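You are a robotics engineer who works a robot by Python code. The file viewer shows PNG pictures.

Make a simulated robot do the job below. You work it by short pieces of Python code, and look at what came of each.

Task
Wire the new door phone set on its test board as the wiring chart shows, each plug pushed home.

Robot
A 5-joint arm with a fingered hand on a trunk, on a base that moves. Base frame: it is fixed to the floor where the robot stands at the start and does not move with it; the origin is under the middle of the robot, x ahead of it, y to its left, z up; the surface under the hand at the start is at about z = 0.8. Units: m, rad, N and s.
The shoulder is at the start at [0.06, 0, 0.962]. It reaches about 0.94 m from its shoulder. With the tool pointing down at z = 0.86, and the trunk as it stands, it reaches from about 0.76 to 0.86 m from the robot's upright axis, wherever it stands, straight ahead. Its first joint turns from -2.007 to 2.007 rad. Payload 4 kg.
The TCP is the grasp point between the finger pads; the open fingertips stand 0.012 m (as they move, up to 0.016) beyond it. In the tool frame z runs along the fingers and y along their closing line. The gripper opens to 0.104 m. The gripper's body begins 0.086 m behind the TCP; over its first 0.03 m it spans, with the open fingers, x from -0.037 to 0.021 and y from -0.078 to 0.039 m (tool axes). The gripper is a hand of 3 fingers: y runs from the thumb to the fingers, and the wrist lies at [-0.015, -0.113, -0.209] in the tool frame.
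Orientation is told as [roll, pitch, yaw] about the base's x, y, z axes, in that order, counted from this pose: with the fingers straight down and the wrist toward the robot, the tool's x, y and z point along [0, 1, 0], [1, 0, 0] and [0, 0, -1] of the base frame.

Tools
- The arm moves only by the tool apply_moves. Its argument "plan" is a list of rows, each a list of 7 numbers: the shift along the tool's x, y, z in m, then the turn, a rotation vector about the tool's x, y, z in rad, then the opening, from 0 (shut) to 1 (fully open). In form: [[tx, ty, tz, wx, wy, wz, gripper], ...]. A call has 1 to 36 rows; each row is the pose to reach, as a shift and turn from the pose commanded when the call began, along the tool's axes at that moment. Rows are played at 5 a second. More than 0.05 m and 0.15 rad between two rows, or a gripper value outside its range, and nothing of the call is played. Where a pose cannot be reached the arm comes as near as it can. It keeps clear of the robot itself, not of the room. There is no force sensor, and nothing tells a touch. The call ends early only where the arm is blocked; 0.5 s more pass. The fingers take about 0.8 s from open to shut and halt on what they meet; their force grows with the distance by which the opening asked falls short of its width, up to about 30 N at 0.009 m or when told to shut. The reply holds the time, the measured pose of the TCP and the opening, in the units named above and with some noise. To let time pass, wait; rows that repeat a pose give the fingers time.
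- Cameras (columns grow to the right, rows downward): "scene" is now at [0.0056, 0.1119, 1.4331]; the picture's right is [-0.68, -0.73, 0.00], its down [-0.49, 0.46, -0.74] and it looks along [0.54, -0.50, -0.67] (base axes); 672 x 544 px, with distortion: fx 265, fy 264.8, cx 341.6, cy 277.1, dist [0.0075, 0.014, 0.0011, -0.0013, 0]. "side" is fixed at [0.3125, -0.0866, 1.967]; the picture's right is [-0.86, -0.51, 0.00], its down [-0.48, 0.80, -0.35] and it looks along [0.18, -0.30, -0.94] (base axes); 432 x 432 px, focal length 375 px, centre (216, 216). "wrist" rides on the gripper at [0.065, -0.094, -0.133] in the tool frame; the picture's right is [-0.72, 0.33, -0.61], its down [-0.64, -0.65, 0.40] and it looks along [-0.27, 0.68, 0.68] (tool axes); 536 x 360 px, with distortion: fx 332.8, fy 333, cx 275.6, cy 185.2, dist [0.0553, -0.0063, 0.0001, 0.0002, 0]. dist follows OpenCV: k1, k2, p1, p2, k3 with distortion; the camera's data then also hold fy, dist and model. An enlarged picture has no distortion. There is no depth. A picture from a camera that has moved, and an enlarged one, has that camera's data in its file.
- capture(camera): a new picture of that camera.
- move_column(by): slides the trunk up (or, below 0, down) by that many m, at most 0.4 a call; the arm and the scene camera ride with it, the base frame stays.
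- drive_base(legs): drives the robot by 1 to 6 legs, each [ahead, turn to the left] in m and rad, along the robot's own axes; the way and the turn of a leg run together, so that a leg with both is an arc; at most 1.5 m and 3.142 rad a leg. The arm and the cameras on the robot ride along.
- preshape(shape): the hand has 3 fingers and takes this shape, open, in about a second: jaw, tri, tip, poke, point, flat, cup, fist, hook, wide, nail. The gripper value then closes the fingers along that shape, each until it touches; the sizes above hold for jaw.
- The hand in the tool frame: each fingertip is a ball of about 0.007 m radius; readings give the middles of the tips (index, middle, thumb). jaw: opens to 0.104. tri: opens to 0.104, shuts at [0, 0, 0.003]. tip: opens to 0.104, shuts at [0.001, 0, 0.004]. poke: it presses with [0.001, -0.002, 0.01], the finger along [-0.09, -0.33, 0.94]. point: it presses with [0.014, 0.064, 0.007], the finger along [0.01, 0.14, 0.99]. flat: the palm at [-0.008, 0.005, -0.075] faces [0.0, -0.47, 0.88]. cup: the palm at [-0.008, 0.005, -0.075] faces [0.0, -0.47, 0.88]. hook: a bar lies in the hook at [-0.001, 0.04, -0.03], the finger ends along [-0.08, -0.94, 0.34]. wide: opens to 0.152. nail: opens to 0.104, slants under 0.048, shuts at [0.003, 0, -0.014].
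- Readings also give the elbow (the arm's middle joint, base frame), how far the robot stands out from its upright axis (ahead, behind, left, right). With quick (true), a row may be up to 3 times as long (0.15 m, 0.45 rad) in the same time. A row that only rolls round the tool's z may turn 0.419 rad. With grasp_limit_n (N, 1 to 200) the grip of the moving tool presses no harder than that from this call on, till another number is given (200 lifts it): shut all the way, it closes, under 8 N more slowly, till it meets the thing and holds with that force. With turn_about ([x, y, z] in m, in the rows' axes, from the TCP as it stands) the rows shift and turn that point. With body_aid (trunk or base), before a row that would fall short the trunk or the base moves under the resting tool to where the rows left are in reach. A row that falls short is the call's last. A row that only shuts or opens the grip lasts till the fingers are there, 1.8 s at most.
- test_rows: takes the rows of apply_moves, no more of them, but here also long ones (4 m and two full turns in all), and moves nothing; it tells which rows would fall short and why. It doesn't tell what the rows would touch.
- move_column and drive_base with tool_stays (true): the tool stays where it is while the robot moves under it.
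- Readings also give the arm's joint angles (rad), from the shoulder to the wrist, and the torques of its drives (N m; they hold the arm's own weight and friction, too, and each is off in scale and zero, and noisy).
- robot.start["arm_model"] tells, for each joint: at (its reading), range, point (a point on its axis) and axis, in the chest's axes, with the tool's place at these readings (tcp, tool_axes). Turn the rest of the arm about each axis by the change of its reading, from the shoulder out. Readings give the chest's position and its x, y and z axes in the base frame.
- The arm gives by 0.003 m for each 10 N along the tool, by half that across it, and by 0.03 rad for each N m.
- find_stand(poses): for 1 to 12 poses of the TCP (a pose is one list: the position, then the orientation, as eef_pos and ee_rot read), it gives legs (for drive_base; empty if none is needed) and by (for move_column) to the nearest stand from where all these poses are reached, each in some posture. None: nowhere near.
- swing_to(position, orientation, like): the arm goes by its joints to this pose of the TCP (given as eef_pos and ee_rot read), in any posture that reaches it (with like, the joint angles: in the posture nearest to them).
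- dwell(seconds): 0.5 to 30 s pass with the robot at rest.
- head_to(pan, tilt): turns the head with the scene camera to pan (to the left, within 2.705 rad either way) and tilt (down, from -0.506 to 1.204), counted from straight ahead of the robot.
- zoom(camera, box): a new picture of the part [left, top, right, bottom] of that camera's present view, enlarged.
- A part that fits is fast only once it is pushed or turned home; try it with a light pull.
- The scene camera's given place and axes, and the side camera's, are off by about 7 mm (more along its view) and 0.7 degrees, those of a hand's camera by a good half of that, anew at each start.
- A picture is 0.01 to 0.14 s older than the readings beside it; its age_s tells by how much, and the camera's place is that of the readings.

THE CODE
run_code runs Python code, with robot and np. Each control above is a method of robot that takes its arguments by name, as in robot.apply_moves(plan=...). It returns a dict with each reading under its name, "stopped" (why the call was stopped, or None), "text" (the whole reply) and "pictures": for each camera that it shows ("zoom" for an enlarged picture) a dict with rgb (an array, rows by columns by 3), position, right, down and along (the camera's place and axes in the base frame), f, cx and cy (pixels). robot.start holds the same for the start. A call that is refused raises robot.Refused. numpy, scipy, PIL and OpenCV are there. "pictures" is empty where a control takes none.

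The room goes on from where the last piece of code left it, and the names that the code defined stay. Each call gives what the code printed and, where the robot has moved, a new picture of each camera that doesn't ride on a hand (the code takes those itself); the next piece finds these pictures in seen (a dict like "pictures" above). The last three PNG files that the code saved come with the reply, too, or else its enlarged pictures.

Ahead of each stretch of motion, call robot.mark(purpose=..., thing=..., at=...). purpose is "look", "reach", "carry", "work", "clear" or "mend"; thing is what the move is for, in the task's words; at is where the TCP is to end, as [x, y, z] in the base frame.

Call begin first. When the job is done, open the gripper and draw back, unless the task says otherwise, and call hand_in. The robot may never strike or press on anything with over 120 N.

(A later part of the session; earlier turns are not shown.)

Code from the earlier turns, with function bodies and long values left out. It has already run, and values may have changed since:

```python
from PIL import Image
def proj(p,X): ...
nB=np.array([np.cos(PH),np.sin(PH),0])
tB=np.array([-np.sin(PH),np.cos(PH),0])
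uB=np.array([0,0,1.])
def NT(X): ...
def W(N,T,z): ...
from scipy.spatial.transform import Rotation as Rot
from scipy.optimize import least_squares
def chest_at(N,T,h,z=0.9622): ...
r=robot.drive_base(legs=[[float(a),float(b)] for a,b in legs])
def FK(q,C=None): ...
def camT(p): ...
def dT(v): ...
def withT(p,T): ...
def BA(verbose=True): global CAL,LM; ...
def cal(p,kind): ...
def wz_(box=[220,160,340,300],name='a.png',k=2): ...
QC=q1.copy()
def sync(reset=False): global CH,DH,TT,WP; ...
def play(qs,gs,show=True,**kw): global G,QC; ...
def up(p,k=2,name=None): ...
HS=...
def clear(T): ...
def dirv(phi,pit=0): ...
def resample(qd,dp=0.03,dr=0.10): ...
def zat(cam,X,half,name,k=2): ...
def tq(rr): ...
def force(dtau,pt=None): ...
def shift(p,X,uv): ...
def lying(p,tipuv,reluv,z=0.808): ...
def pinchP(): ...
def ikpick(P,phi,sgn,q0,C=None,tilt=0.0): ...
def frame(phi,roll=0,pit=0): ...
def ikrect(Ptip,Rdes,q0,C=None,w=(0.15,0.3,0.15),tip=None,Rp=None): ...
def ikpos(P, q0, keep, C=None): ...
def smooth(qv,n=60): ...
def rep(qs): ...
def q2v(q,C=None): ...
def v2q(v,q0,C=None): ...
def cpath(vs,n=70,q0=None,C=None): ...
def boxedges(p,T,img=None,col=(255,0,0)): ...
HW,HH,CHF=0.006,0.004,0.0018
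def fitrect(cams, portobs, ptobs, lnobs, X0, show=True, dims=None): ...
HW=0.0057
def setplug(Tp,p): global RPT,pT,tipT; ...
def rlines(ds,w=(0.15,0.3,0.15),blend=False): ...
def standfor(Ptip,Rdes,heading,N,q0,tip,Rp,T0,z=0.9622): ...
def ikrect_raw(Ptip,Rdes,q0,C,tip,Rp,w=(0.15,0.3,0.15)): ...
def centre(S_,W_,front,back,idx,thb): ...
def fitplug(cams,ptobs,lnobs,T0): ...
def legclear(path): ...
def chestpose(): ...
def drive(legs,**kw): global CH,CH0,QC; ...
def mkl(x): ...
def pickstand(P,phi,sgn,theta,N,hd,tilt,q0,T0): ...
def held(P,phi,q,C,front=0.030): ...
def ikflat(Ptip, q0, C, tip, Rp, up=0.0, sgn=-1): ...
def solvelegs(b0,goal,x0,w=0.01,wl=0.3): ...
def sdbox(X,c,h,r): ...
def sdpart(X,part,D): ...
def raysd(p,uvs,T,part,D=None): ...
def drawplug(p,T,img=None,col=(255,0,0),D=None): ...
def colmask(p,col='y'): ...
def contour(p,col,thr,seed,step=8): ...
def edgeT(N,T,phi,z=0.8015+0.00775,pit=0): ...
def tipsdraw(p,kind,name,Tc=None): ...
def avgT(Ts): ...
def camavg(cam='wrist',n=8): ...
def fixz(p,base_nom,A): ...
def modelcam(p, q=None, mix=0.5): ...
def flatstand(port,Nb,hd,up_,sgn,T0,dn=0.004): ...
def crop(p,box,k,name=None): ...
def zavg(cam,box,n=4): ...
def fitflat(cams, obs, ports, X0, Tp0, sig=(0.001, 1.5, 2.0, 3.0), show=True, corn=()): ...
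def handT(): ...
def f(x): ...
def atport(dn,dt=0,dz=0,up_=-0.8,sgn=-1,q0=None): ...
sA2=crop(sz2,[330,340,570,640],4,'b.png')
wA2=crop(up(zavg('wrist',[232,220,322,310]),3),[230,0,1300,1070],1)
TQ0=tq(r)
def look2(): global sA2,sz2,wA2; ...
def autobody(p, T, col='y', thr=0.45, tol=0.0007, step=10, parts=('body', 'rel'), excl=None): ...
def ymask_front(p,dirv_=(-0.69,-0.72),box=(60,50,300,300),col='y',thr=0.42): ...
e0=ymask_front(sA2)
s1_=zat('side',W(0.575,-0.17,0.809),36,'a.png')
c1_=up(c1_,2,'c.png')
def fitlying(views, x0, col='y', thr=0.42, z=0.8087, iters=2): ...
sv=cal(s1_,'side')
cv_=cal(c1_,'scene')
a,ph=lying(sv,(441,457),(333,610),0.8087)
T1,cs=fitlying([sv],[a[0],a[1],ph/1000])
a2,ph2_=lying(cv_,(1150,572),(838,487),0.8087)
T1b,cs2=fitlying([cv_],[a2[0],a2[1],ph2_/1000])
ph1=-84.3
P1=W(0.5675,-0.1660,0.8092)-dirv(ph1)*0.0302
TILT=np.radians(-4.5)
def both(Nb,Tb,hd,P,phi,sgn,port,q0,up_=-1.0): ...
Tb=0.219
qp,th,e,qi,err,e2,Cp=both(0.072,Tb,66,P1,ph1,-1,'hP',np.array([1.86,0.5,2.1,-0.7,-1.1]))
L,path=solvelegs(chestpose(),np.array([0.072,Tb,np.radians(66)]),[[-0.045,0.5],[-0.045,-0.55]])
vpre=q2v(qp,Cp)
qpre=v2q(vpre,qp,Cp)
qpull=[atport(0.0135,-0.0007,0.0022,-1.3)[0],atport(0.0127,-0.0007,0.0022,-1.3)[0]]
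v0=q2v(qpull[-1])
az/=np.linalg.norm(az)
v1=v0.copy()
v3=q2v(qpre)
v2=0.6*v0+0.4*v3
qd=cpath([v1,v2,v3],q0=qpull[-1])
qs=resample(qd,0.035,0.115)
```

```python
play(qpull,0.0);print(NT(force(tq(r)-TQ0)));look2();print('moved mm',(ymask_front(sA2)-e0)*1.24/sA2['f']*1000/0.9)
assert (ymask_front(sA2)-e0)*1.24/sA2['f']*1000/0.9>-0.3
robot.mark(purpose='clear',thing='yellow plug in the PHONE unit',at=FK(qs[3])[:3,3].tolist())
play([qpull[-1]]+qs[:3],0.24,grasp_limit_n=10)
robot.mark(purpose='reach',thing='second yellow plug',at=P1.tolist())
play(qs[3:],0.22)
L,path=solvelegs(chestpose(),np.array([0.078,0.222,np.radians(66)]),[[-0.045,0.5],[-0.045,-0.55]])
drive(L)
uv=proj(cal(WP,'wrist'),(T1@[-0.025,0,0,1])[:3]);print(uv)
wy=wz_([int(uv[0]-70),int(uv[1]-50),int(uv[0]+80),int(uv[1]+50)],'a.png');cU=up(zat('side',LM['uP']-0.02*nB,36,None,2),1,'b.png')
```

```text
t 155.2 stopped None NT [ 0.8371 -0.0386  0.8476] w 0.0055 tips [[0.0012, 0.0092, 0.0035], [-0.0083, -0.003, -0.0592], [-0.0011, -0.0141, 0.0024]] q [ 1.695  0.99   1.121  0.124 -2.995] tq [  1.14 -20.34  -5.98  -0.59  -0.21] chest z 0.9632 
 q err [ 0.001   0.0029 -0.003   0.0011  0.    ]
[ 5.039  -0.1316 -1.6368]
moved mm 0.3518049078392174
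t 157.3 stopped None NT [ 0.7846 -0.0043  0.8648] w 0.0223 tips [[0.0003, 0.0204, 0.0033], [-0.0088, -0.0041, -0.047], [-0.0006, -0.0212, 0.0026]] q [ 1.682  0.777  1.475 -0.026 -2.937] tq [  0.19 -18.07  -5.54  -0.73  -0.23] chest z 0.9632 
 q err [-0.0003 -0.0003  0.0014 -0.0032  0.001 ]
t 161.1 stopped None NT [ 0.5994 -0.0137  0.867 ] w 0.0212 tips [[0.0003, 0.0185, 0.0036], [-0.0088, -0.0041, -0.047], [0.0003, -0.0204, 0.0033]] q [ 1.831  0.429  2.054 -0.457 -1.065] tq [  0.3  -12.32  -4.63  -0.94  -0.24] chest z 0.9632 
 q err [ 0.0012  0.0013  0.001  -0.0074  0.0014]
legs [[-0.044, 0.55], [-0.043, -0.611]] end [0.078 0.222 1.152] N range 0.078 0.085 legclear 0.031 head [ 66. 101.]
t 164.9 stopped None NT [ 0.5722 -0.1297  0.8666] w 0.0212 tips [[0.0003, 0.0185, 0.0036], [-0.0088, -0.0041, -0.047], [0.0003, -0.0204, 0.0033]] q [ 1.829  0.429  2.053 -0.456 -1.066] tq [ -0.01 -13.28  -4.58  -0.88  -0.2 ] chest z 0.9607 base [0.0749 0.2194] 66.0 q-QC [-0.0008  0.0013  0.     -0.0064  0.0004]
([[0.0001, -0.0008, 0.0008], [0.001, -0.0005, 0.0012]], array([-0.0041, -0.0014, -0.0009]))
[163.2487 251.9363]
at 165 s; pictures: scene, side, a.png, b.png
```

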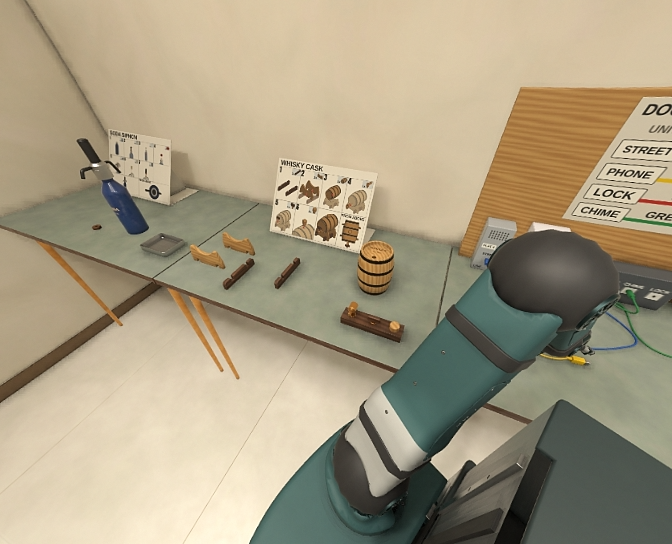

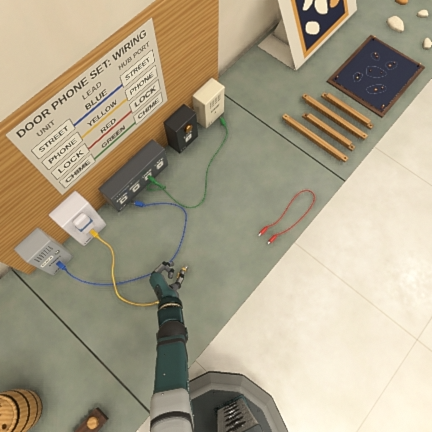

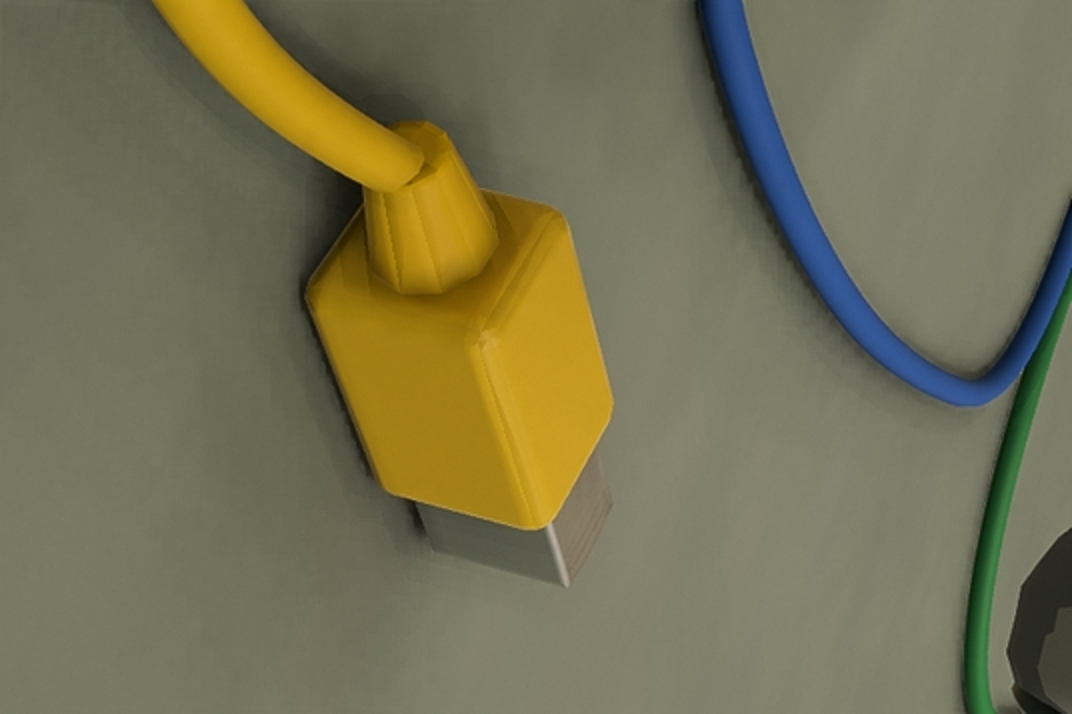

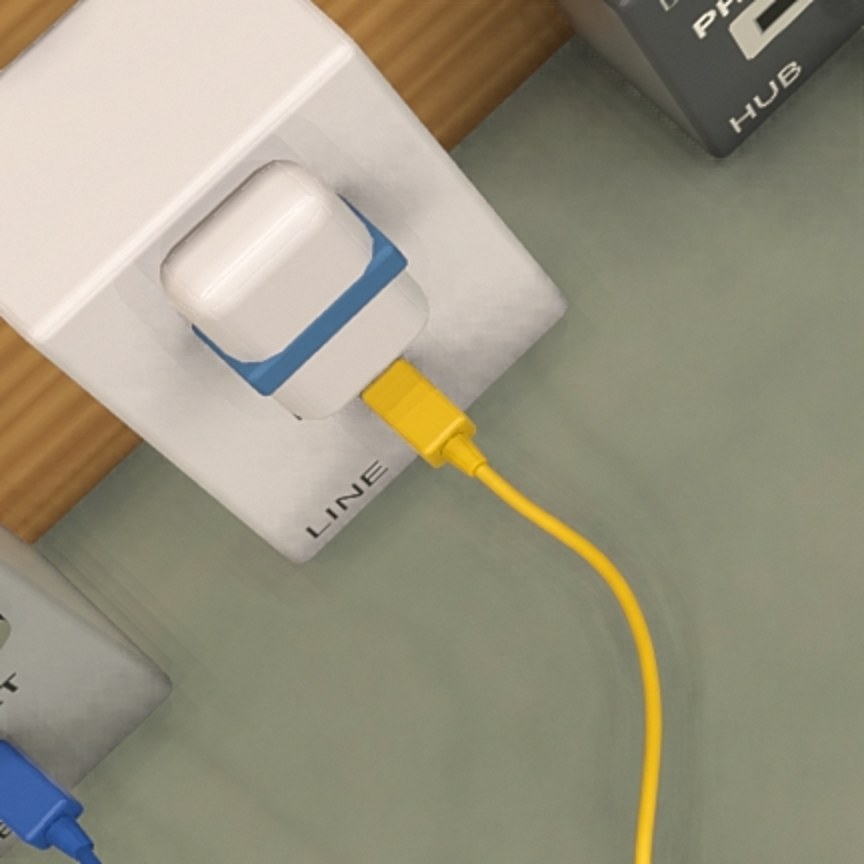

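```python
def fitwrist(p,T0,col='y',thr=0.42,zsig=0.001,excl=None,tols=(0.004,0.002,0.0008,0.0004)):
    pc=cal(p,'wrist');a=NT(T0[:3,3]);v=NT(T0[:3,0]);x=np.array([a[0],a[1],np.degrees(np.arctan2(v[1],v[0]))/1000,a[2]]);x0=x.copy()
    dz=(handT()[:3,3]-FK(QC)[:3,3])
    un=lambda x:edgeT(x[0],x[1],x[2]*1000,x[3])
    for tol in tols:
        u=autobody(pc,un(x),col,thr,tol,8,excl=excl)
        s=least_squares(lambda x:np.r_[raysd(pc,u,un(x),'all')/3e-4,(x[3]-0.8083-dz[2])/zsig,(x[:2]-x0[:2])/0.005],x,x_scale=0.001,loss='soft_l1');x=s.x
    T=un(x);Image.fromarray(drawplug(pc,T)).save('a.png');Tm=T.copy();Tm[:3,3]-=dz
    print('tip (model frame)',NT(Tm[:3,3]),'phi',round(x[2]*1000,1),'rms',np.sqrt(np.mean(s.fun**2)).round(2),len(u));return Tm,x[2]*1000,T
T1m,ph1,T1c=fitwrist(wy,T1)
```

```text
tip (model frame) [ 0.5649 -0.1646  0.8083] phi -84.5 rms 0.18 124
at 165 s; pictures: a.png
```

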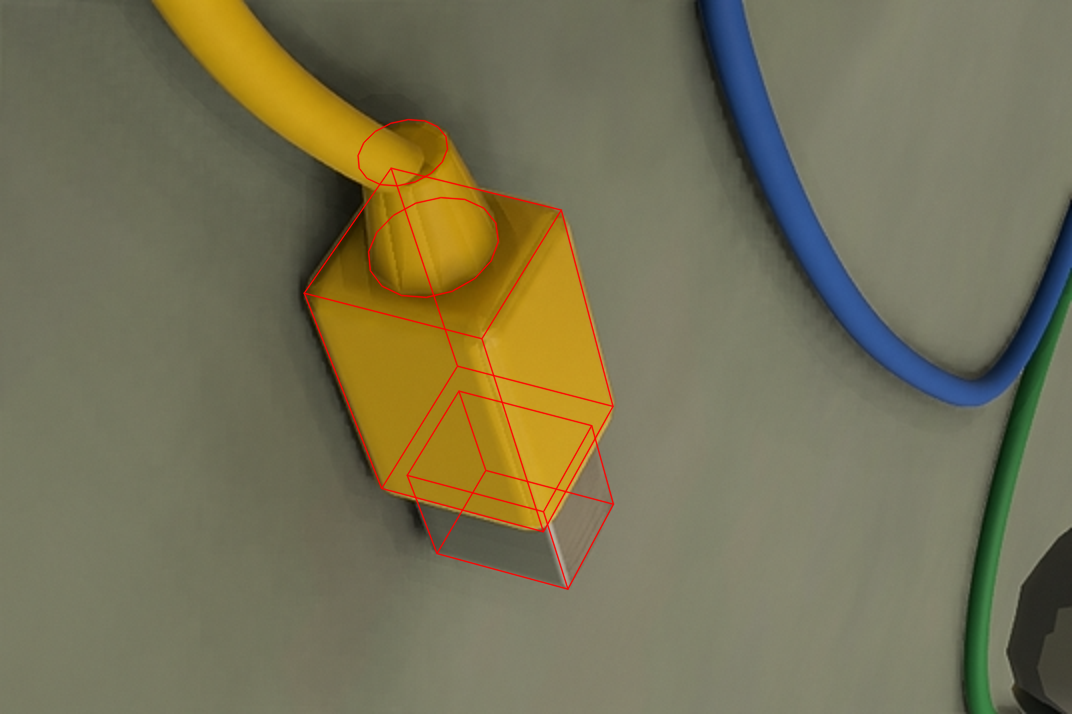

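```python
def descend(Tm,phi,sgn,back=0.0302,dzp=0.0012,side=0.001,g=0.22,hs=(0.043,0.030,0.019,0.010,0.004,0.001,0.0)):
    P=Tm[:3,3]-dirv(phi)*back+uB*dzp-sgn*np.cross(uB,dirv(phi))*side;qs=[];q=QC
    for h in hs:
        q,th,e=ikpick(P+uB*h,phi,sgn,q,None,TILT);qs.append(q);assert e<1e-5
    print(q,'theta',round(th,1),clear(FK(q)));t0=tq(r);play(qs,g);print(sync(),force(tq(r)-t0));return P
P1=descend(T1m,ph1,-1)
wy3=wz_([205,190,325,310],'c.png');sy3=zat('side',P1,36,'b.png')
def tipsin(T):
    for i in (0,2): print('tip in plug frame mm (along, up, across)',(1000*(np.linalg.inv(T)@handT()@np.r_[r['fingertips'][i],1])[:3]).round(1))
Tg=T1m.copy();Tg[:3,3]+=handT()[:3,3]-FK(QC)[:3,3]
_,_,T1c=fitwrist(wy3,Tg,tols=(0.0015,0.0008,0.0004));tipsin(T1c)
```

```text
[ 1.8408  0.5453  2.0827 -0.6054 -1.0758] theta 52.7 (np.float64(-0.0022), 1, np.float64(0.2447), 5)
t 166.4 stopped None NT [ 0.5625 -0.1333  0.814 ] w 0.0212 tips [[0.0003, 0.0185, 0.0036], [-0.0088, -0.0041, -0.047], [0.0003, -0.0204, 0.0033]] q [ 1.841  0.546  2.082 -0.609 -1.072] tq [ -0.56 -13.76  -4.08  -0.89  -0.18] chest z 0.9607 
 q err [ 0.0002  0.0007 -0.0007 -0.0036  0.0038]
([[0.0001, -0.0004, 0.0015], [0.0002, -0.0024, 0.0028]], array([-0.0005, -0.0038, -0.0042])) [ 1.3418 -2.3931 -1.5298]
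tip (model frame) [ 0.5677 -0.1705  0.8072] phi -86.6 rms 0.61 53
tip in plug frame mm (along, up, across) [-36.8   4.7 -15.7]
tip in plug frame mm (along, up, across) [-35.8   1.7  23.1]
at 166 s; pictures: scene, side, c.png, b.png, a.png
```

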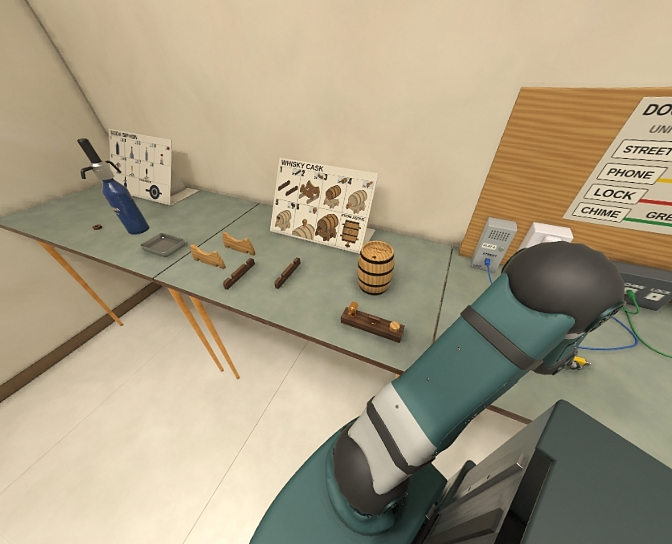

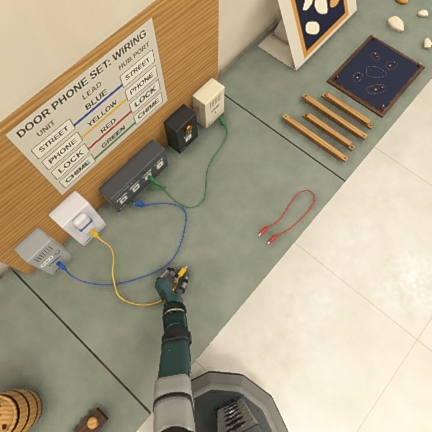

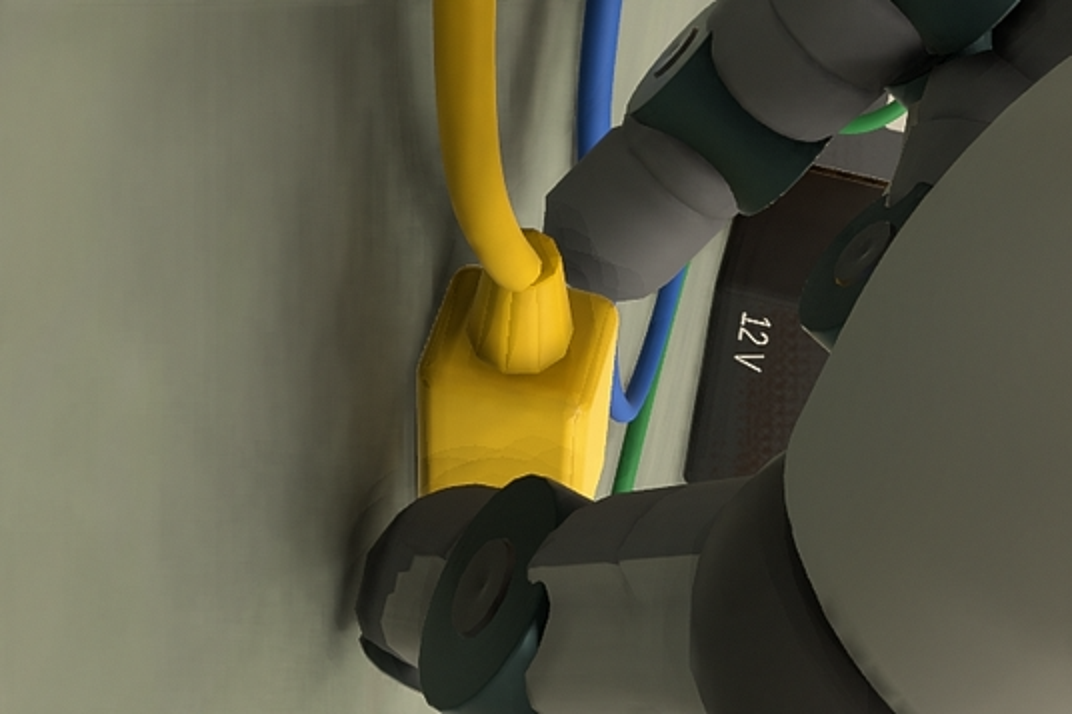

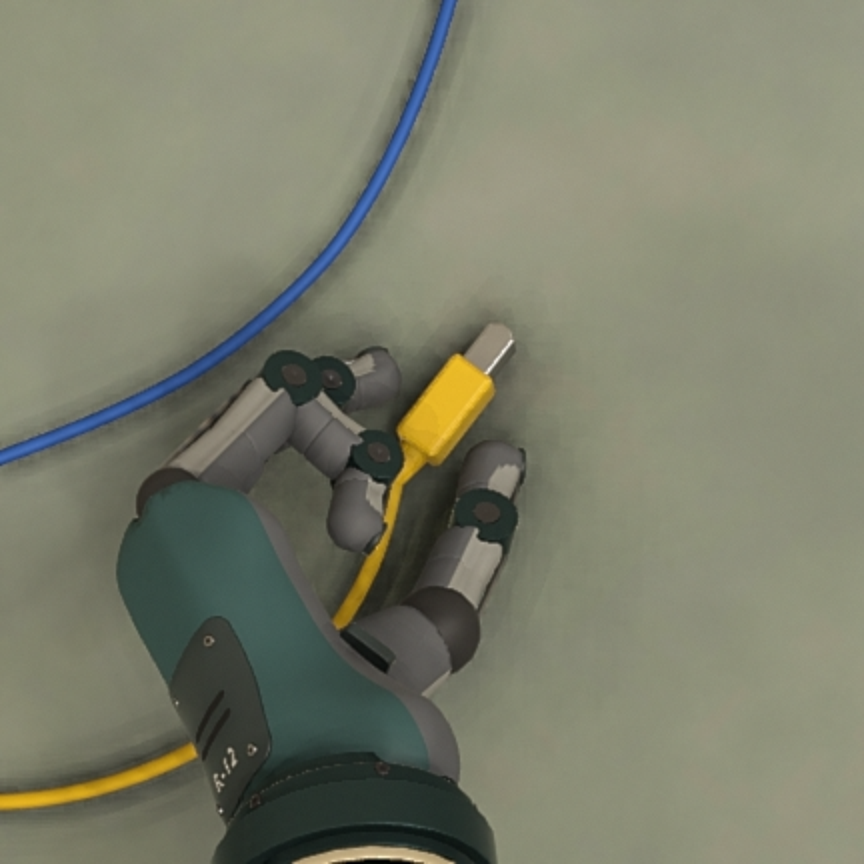

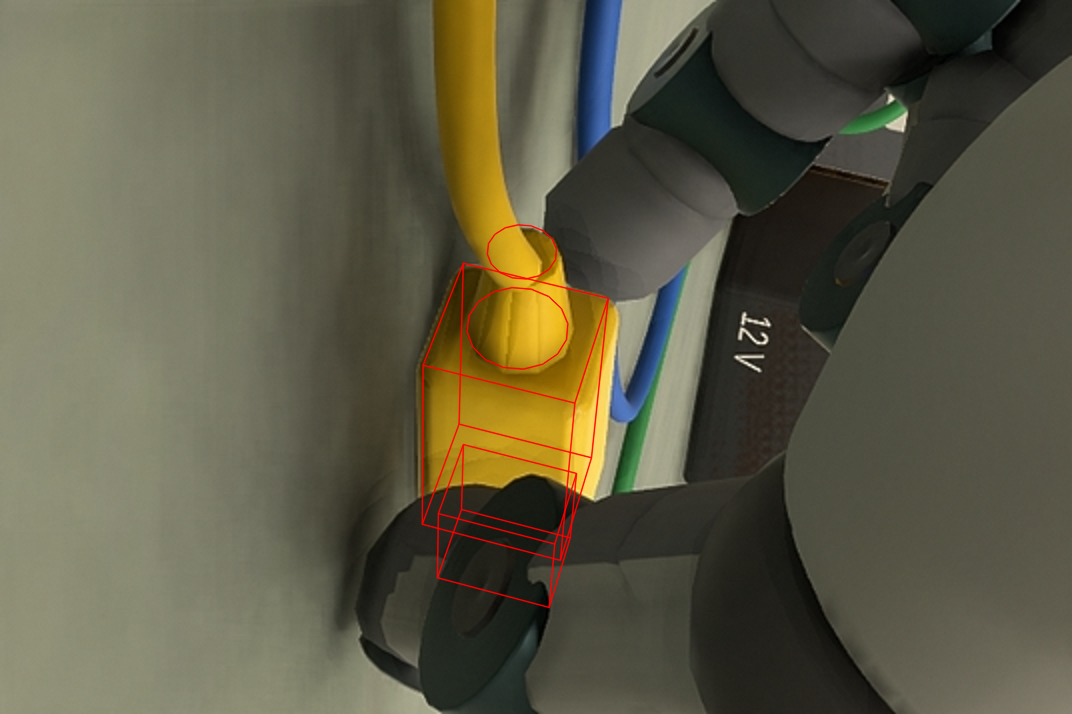

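```python
pc3=cal(wy3,'wrist')
b3=[(462,266),(477,265),(580,289),(603,295),(617,315),(614,380),(608,440),(603,470),(596,495),(452,280),(435,320),(418,365),(417,420),(418,480)]
r3=[(573,325),(567,285),(560,255)]
def fitman(pc,b,rl,Tg,sig=(0.003,0.003,0.0005,0.002)):
    a=NT(Tg[:3,3]);v=NT(Tg[:3,0]);x0=np.array([a[0],a[1],np.degrees(np.arctan2(v[1],v[0]))/1000,a[2]])
    un=lambda x:edgeT(x[0],x[1],x[2]*1000,x[3])
    s=least_squares(lambda x:np.r_[np.r_[raysd(pc,b,un(x),'body'),raysd(pc,rl,un(x),'rel')]/1.5e-4,(x-x0)/sig],x0,x_scale=0.001);print(s.x,s.fun.round(1));T=un(s.x);tipsin(T);Image.fromarray(drawplug(pc,T)).save('a.png');return T
T1c=fitman(pc3,b3,r3,Tg)
```

```text
[ 0.5611 -0.161  -0.0844  0.8091] [ 0.1 -0.2  0.3  0.1 -1.2  0.7  0.8  0.2  0.4 -0.5  0.4  0.2  0.1  0.3 -0.2  0.4 -0.5 -1.2  1.   0.3  0.4]
tip in plug frame mm (along, up, across) [-26.6   2.7 -22.5]
tip in plug frame mm (along, up, across) [-27.1  -0.3  16.3]
at 166 s; pictures: a.png
```

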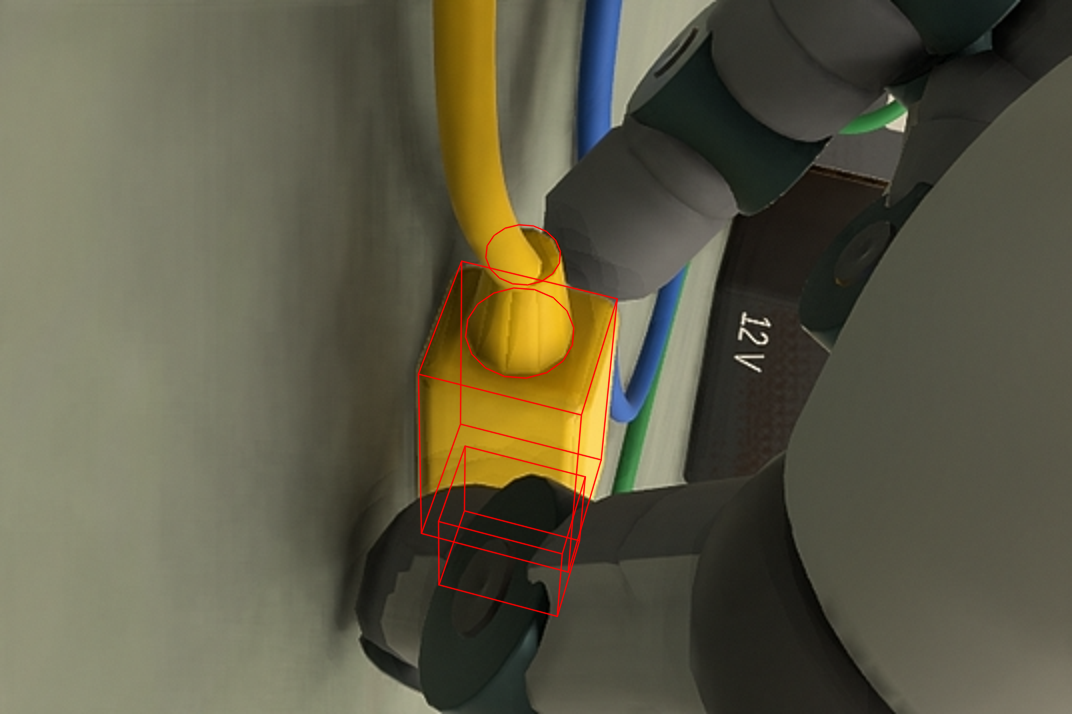

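```python
play([QC]*4,0.0,grasp_limit_n=10);print(sync())
wy4=crop(up(zavg('wrist',[232,220,322,310]),3),[230,0,1300,1070],1,'a.png');sy4=zat('side',P1,36,None);cy4=zat('scene',P1,56,None)
sB=crop(sy4,[360,300,540,510],5,'b.png');cB=crop(cy4,[590,450,890,650],4,'c.png');Tc4=handT()
```

```text
t 168.3 stopped None NT [ 0.5625 -0.1331  0.8135] w 0.0062 tips [[0.0013, 0.0103, 0.0033], [-0.0092, -0.0032, -0.0564], [-0.0006, -0.0128, 0.0031]] q [ 1.841  0.548  2.082 -0.609 -1.072] tq [ -0.7  -13.44  -4.28  -0.77  -0.13] chest z 0.9607 
 q err [ 0.0002  0.0027 -0.0007 -0.0036  0.0038]
([[0.0002, -0.0003, 0.0011], [0.0002, -0.0022, 0.0023]], array([-0.0003, -0.0038, -0.004 ]))
at 168 s; pictures: scene, side, a.png, b.png, c.png
```

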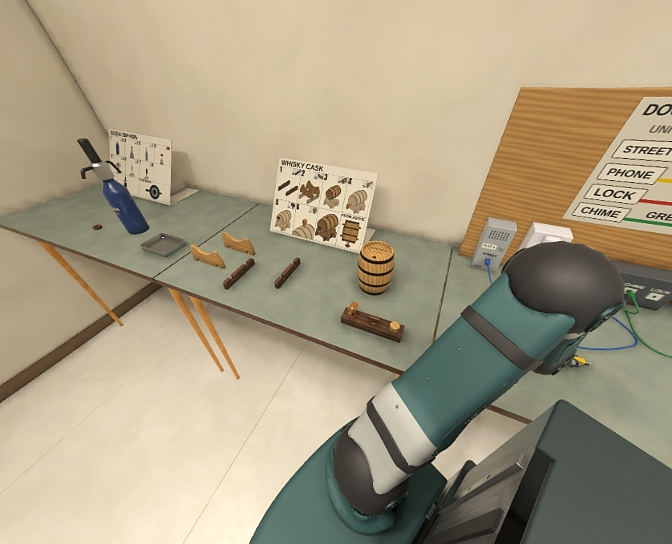

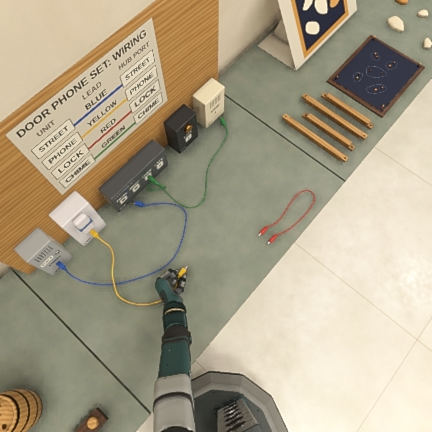

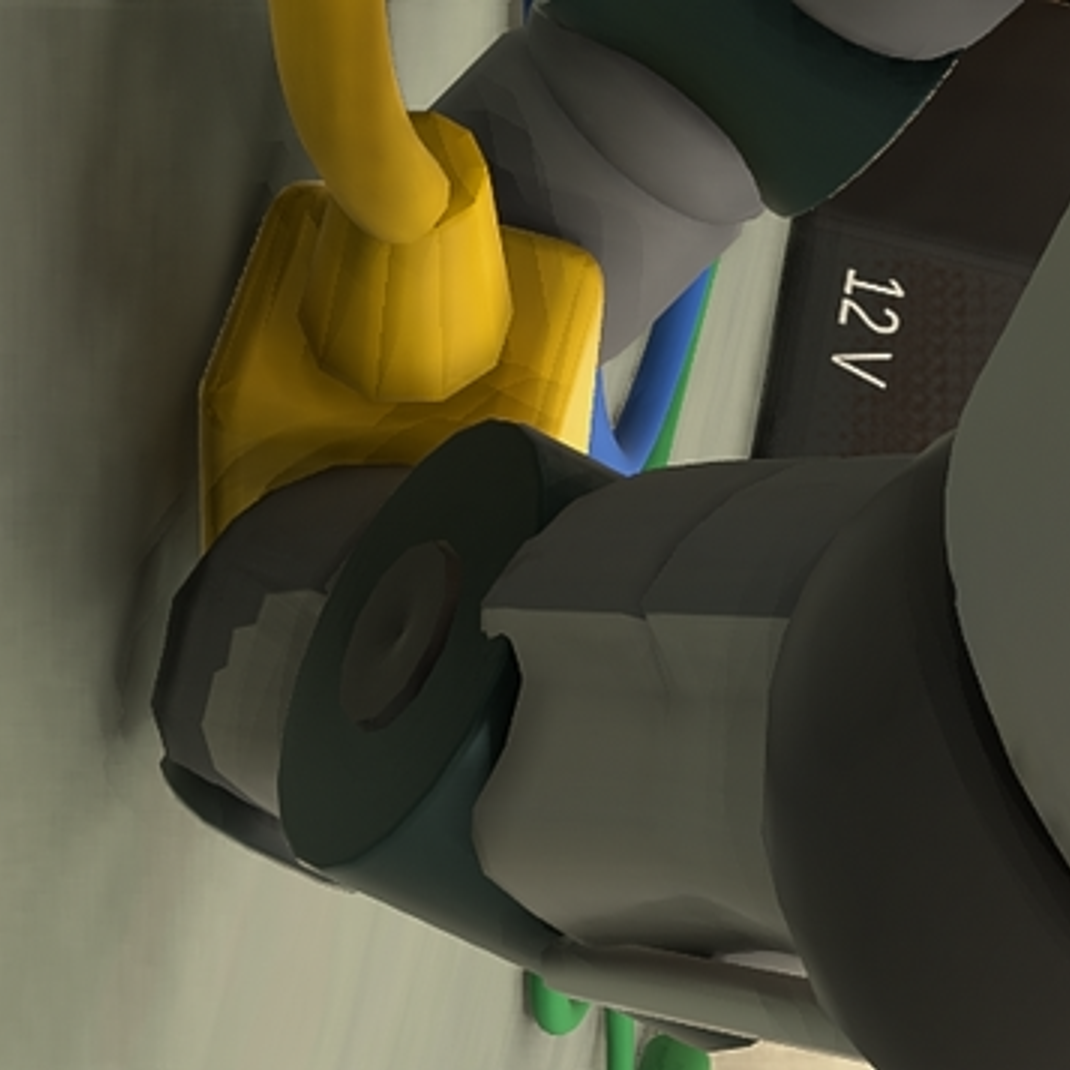

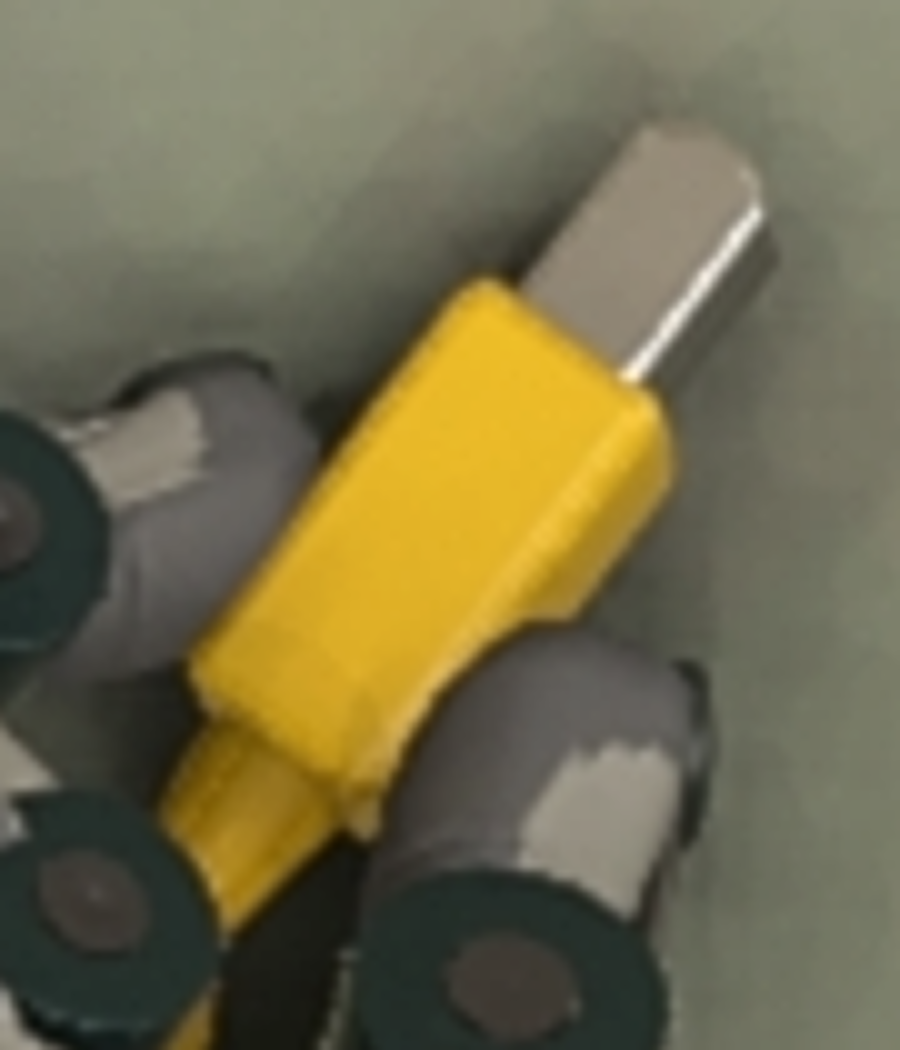

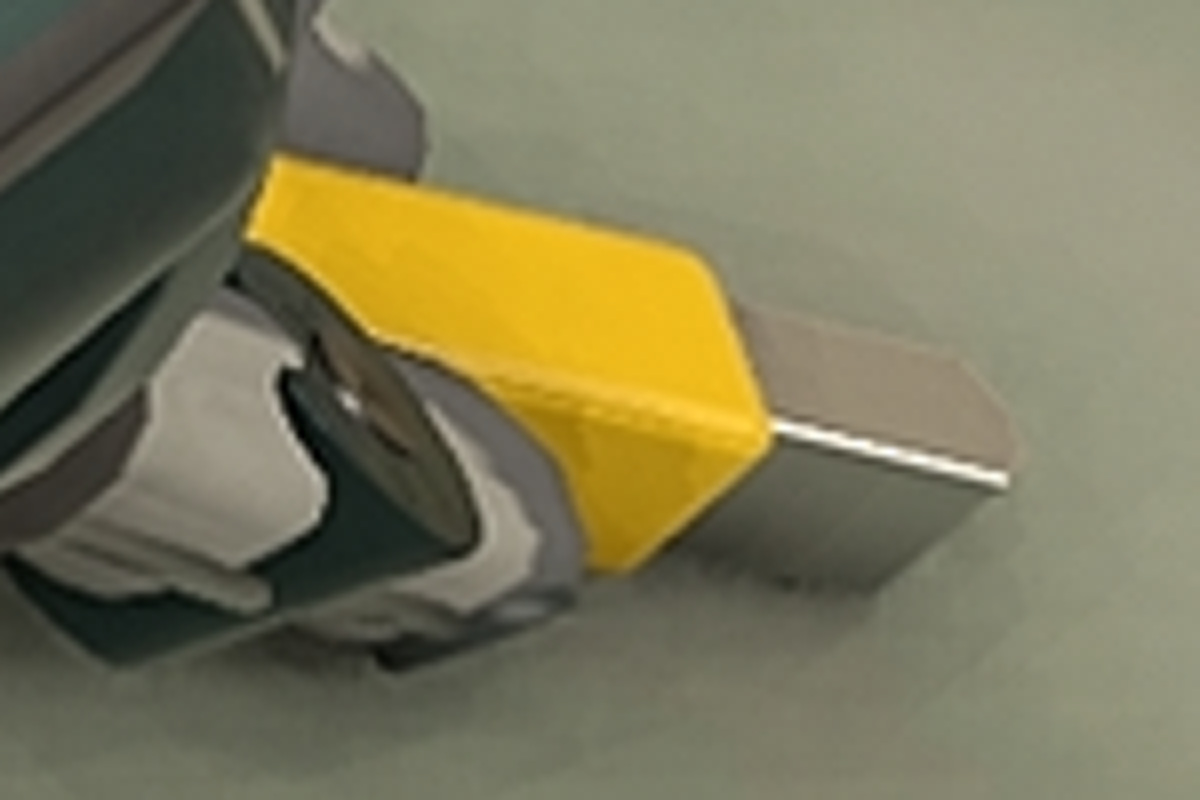

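```python
def fitheld(c3,o3,Tg,Tc,tipobs=()):
    a=NT(Tg[:3,3]);v=NT(Tg[:3,0]);x0=np.r_[a[0],a[1],np.degrees(np.arctan2(v[1],v[0]))/1000,a[2],0,0,np.zeros(2*max(g for _,g in c3))]
    un=lambda x:(edgeT(x[0],x[1],x[2]*1000,x[3],x[4]*1000)@dT([0,0,0,x[5],0,0]),[c if g==0 else withT(c,camT(c)@dT(np.r_[x[4+2*g:6+2*g],0,0,0,0])) for c,g in c3])
    def f(x):
        T,cs=un(x);e=[raysd(cs[i],u,T,pt)/sg for i,pt,u,sg in o3]
        for i,k,uv in tipobs:
            X=(Tc@np.r_[r['fingertips'][k],1])[:3];e.append((proj(cs[i],X)-uv)*np.linalg.norm(X-cs[i]['position'])/cs[i]['f']/0.001)
        return np.concatenate(e+[(x[:2]-x0[:2])/0.004,[(x[3]-x0[3])/0.002,x[4]/0.0007,x[5]/0.015],x[6:]/0.004])
    s=least_squares(f,x0,x_scale=0.001);T,cs=un(s.x);print(s.x.round(4),np.sqrt(np.mean(s.fun**2)).round(2),np.abs(s.fun).max().round(1));tipsin(T);return np.linalg.inv(Tc)@T
c3=[(cal(wy4,'wrist'),0),(cal(sB,'side'),1),(cal(cB,'scene'),2)]
o3=[(0,'body',[(297,181),(320,181),(510,226),(560,238),(588,252),(603,280),(601,340),(595,400),(589,445),(275,196),(258,235),(228,310),(200,385),(199,460),(201,545)],1.2e-4),(0,'rel',[(512,315),(502,245),(490,170),(470,130),(437,112)],2e-4),
(1,'body',[(215,632),(300,515),(380,405),(462,292),(487,276),(530,298),(650,392),(676,455),(640,527),(585,600),(190,668),(205,705),(365,837)],2.5e-4),(1,'metal',[(525,283),(580,210),(635,137),(735,322),(770,270)],3e-4),
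(2,'body',[(290,153),(420,181),(560,214),(680,243),(712,268),(735,315),(755,458),(690,518),(630,572)],2e-4),(2,'metal',[(750,305),(850,331),(945,357),(970,517),(905,570),(700,560),(850,594)],3e-4)]
PinT1=fitheld(c3,o3,Tg,Tc4,[(1,0,(215,470)),(1,2,(555,755))]);print(PinT1)
tipT=PinT1[:3,3].copy();RPT=PinT1[:3,:3].copy();pT=RPT[:,0].copy()
Pp=LM['hP'].copy();Pp[2]=0.8523
print(ikflat(Pp+0.004*nB,qi,None,tipT,RPT,-1.0,-1))
qso,err,e=ikflat(Pp-0.025*nB+0.013*tB+0.004*uB,qi,None,tipT,RPT,-2.0,-1);print(qso,err,e,clear(FK(qso)))
v0=q2v(QC);v3=q2v(qso);v1=v0.copy();v1[2]+=0.028
v2=v3.copy();v2[:3]+=-dirv(-30)*0.045+uB*0.018;v2[4]+=0.12
vm=0.6*v0+0.4*v2;vm[2]=0.89
qd=cpath([v1,vm,v2,v3],n=90);qs=resample(qd,0.022,0.11);rep(qs)
```

```text
[ 0.5626 -0.1627 -0.0838  0.8087 -0.      0.0102 -0.0006  0.0055  0.0006  0.0048] 0.83 2.4
tip in plug frame mm (along, up, across) [-29.4   1.2 -13.3]
tip in plug frame mm (along, up, across) [-28.7   1.2   9.8]
[[-0.6067 -0.7921 -0.067  -0.0164]
 [ 0.016   0.072  -0.9973 -0.0026]
 [ 0.7948 -0.6061 -0.031   0.027 ]
 [ 0.      0.      0.      1.    ]]
(array([ 1.6891,  1.0813,  0.9454,  0.2022, -2.995 ]), array([ 1.7911, -2.2807,  1.1616]), np.float64(2.220446049250313e-16))
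[ 1.6933  0.9613  1.1534  0.1317 -2.995 ] [ 2.3085 -1.4273  0.8961] 2.220446049250313e-16 (np.float64(0.0124), 4, np.float64(0.0457), 0)
23 rows; min table 0.0089 min board 0.0457
[[0.562, -0.132, 0.823], [0.573, -0.132, 0.865], [0.606, -0.134, 0.884], [0.645, -0.136, 0.891], [0.681, -0.137, 0.889], [0.715, -0.137, 0.882], [0.756, -0.142, 0.873], [0.794, -0.161, 0.857], [0.802, -0.166, 0.853]]
at 168 s; pictures: none, as the robot has not moved
```

```python
robot.mark(purpose='carry',thing='yellow plug to hub PHONE',at=FK(qso)[:3,3].tolist())
play(qs,0.0);print(sync())
wz1=wz_([195,195,325,335],'c.png');look2()
```

```text
t 173.3 stopped None NT [ 0.8028 -0.1655  0.8528] w 0.0062 tips [[0.0013, 0.0103, 0.0033], [-0.0089, -0.0021, -0.0595], [0.0, -0.0121, 0.0028]] q [ 1.693  0.962  1.152  0.127 -2.991] tq [ -0.13 -20.5   -6.05  -0.81  -0.2 ] chest z 0.9607 
 q err [-0.0003  0.0007 -0.0014 -0.0047  0.004 ]
([[0.0017, 0.0008, 0.0034], [0.001, -0.0004, 0.0017]], array([-0.0002, -0.0077, -0.0019]))
at 173 s; pictures: scene, side, c.png, a.png, b.png
```

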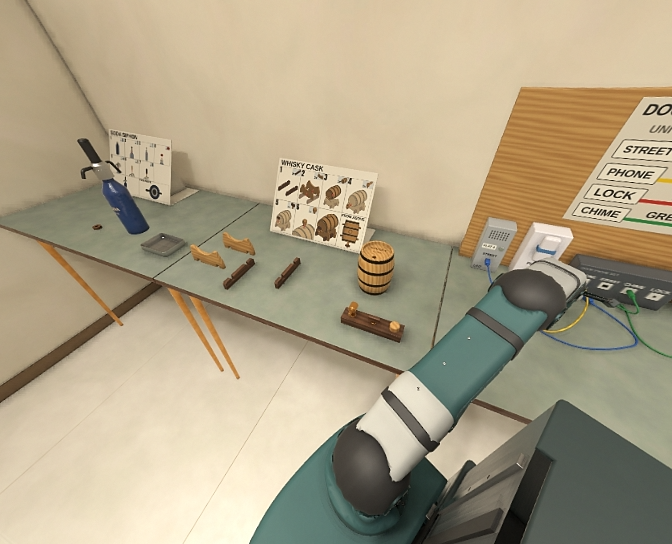

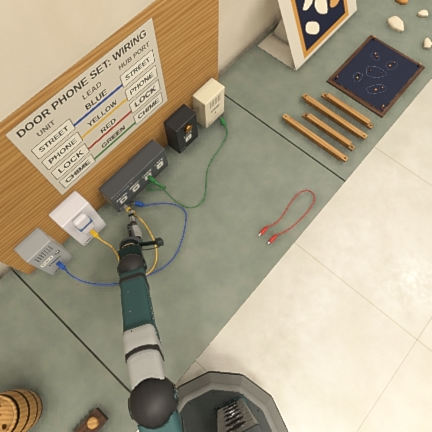

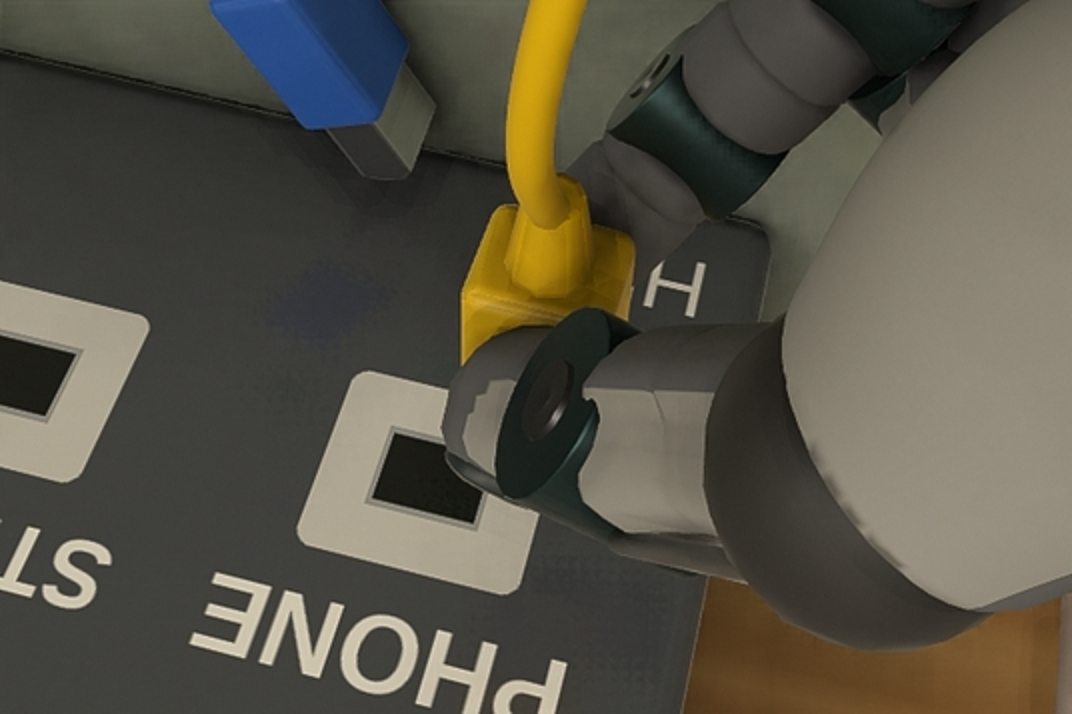

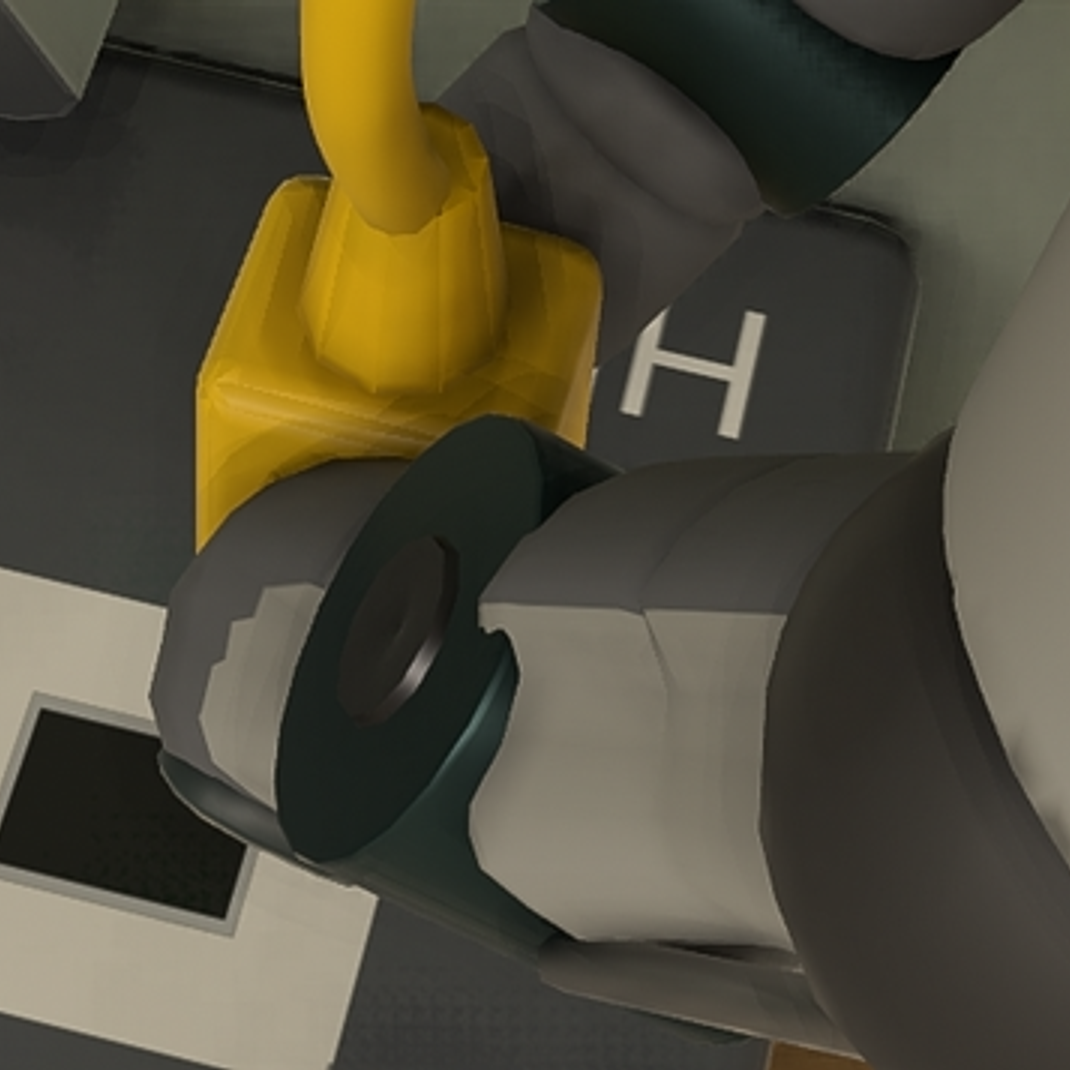

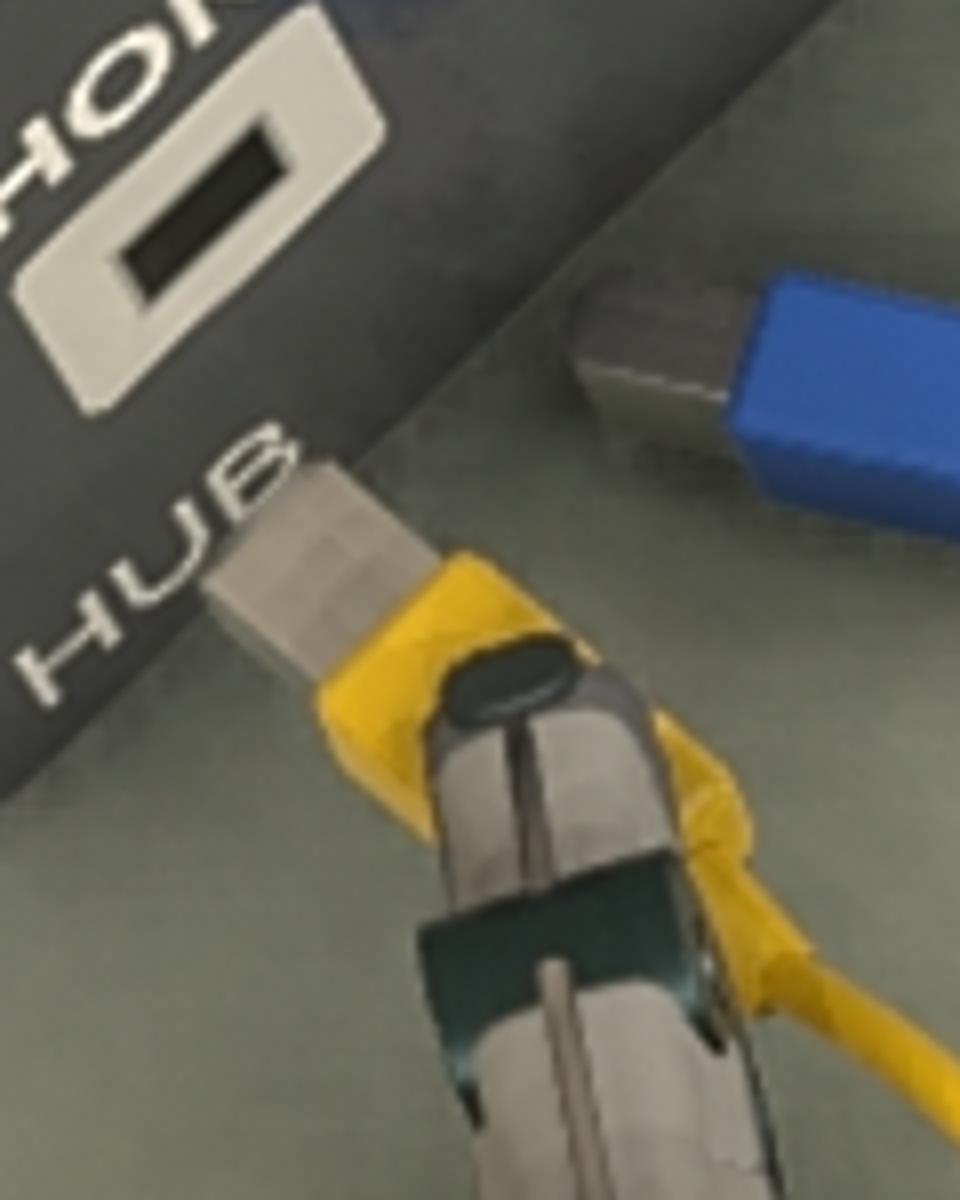

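```python
cams=[(cal(wA2,'wrist'),0),(cal(sA2,'side'),1),(cal(wz1,'wrist'),0)]
obsW=[(0,'body',[(302,176),(322,177),(510,223),(560,235),(587,249),(602,278),(598,340),(592,395),(586,442),(277,190),(258,230),(226,305),(198,377),(196,455),(196,545)],1.2e-4),(0,'rel',[(506,300),(499,230),(487,160),(470,123),(437,104)],2e-4)]
obs=obsW+[(1,'metal',[(370,496),(430,548),(225,632),(300,690)],3e-4),
(1,'body',[(335,665),(380,620),(425,575),(447,555),(465,550),(490,566),(540,610),(590,653),(670,718),(720,762),(745,800),(753,835),(745,858),(316,700),(330,752),(375,797),(425,838)],2.5e-4)]
corn=[(1,(-CHF,-HW,HH),(330,461),3e-4),(1,(-CHF,HW,HH),(200,580),3e-4)]
PORTS=[(257,125),(286,168),(149,303),(121,260)]
ports=[(2,[(372,497),(395,432),None,(474,524)]),(0,[None,(41,708),None,(224,919)]),(1,PORTS)]
d,Tp,cport=fitflat(cams,obs,ports,Pp,handT()@PinT1,sig=(0.0007,0.7,1.2,3.0),corn=corn)
```

```text
port [ 0.8551 -0.1816  0.8533] rms 1.03 max 3.5 17 shift in hand mm/deg [-0.7 -0.1  0.3] [ 1.2 -0.2 -0.2] cam off [0.7 1.8]
port-tip mm [ 21.17 -14.27  -5.38] +- [0.18 0.14 0.33] roll,pitch(down+),yaw [ 3.6 -2.1  0.6] +- [0.5 0.4 0.2]
at 173 s; pictures: a.png, b.png, c.png
```

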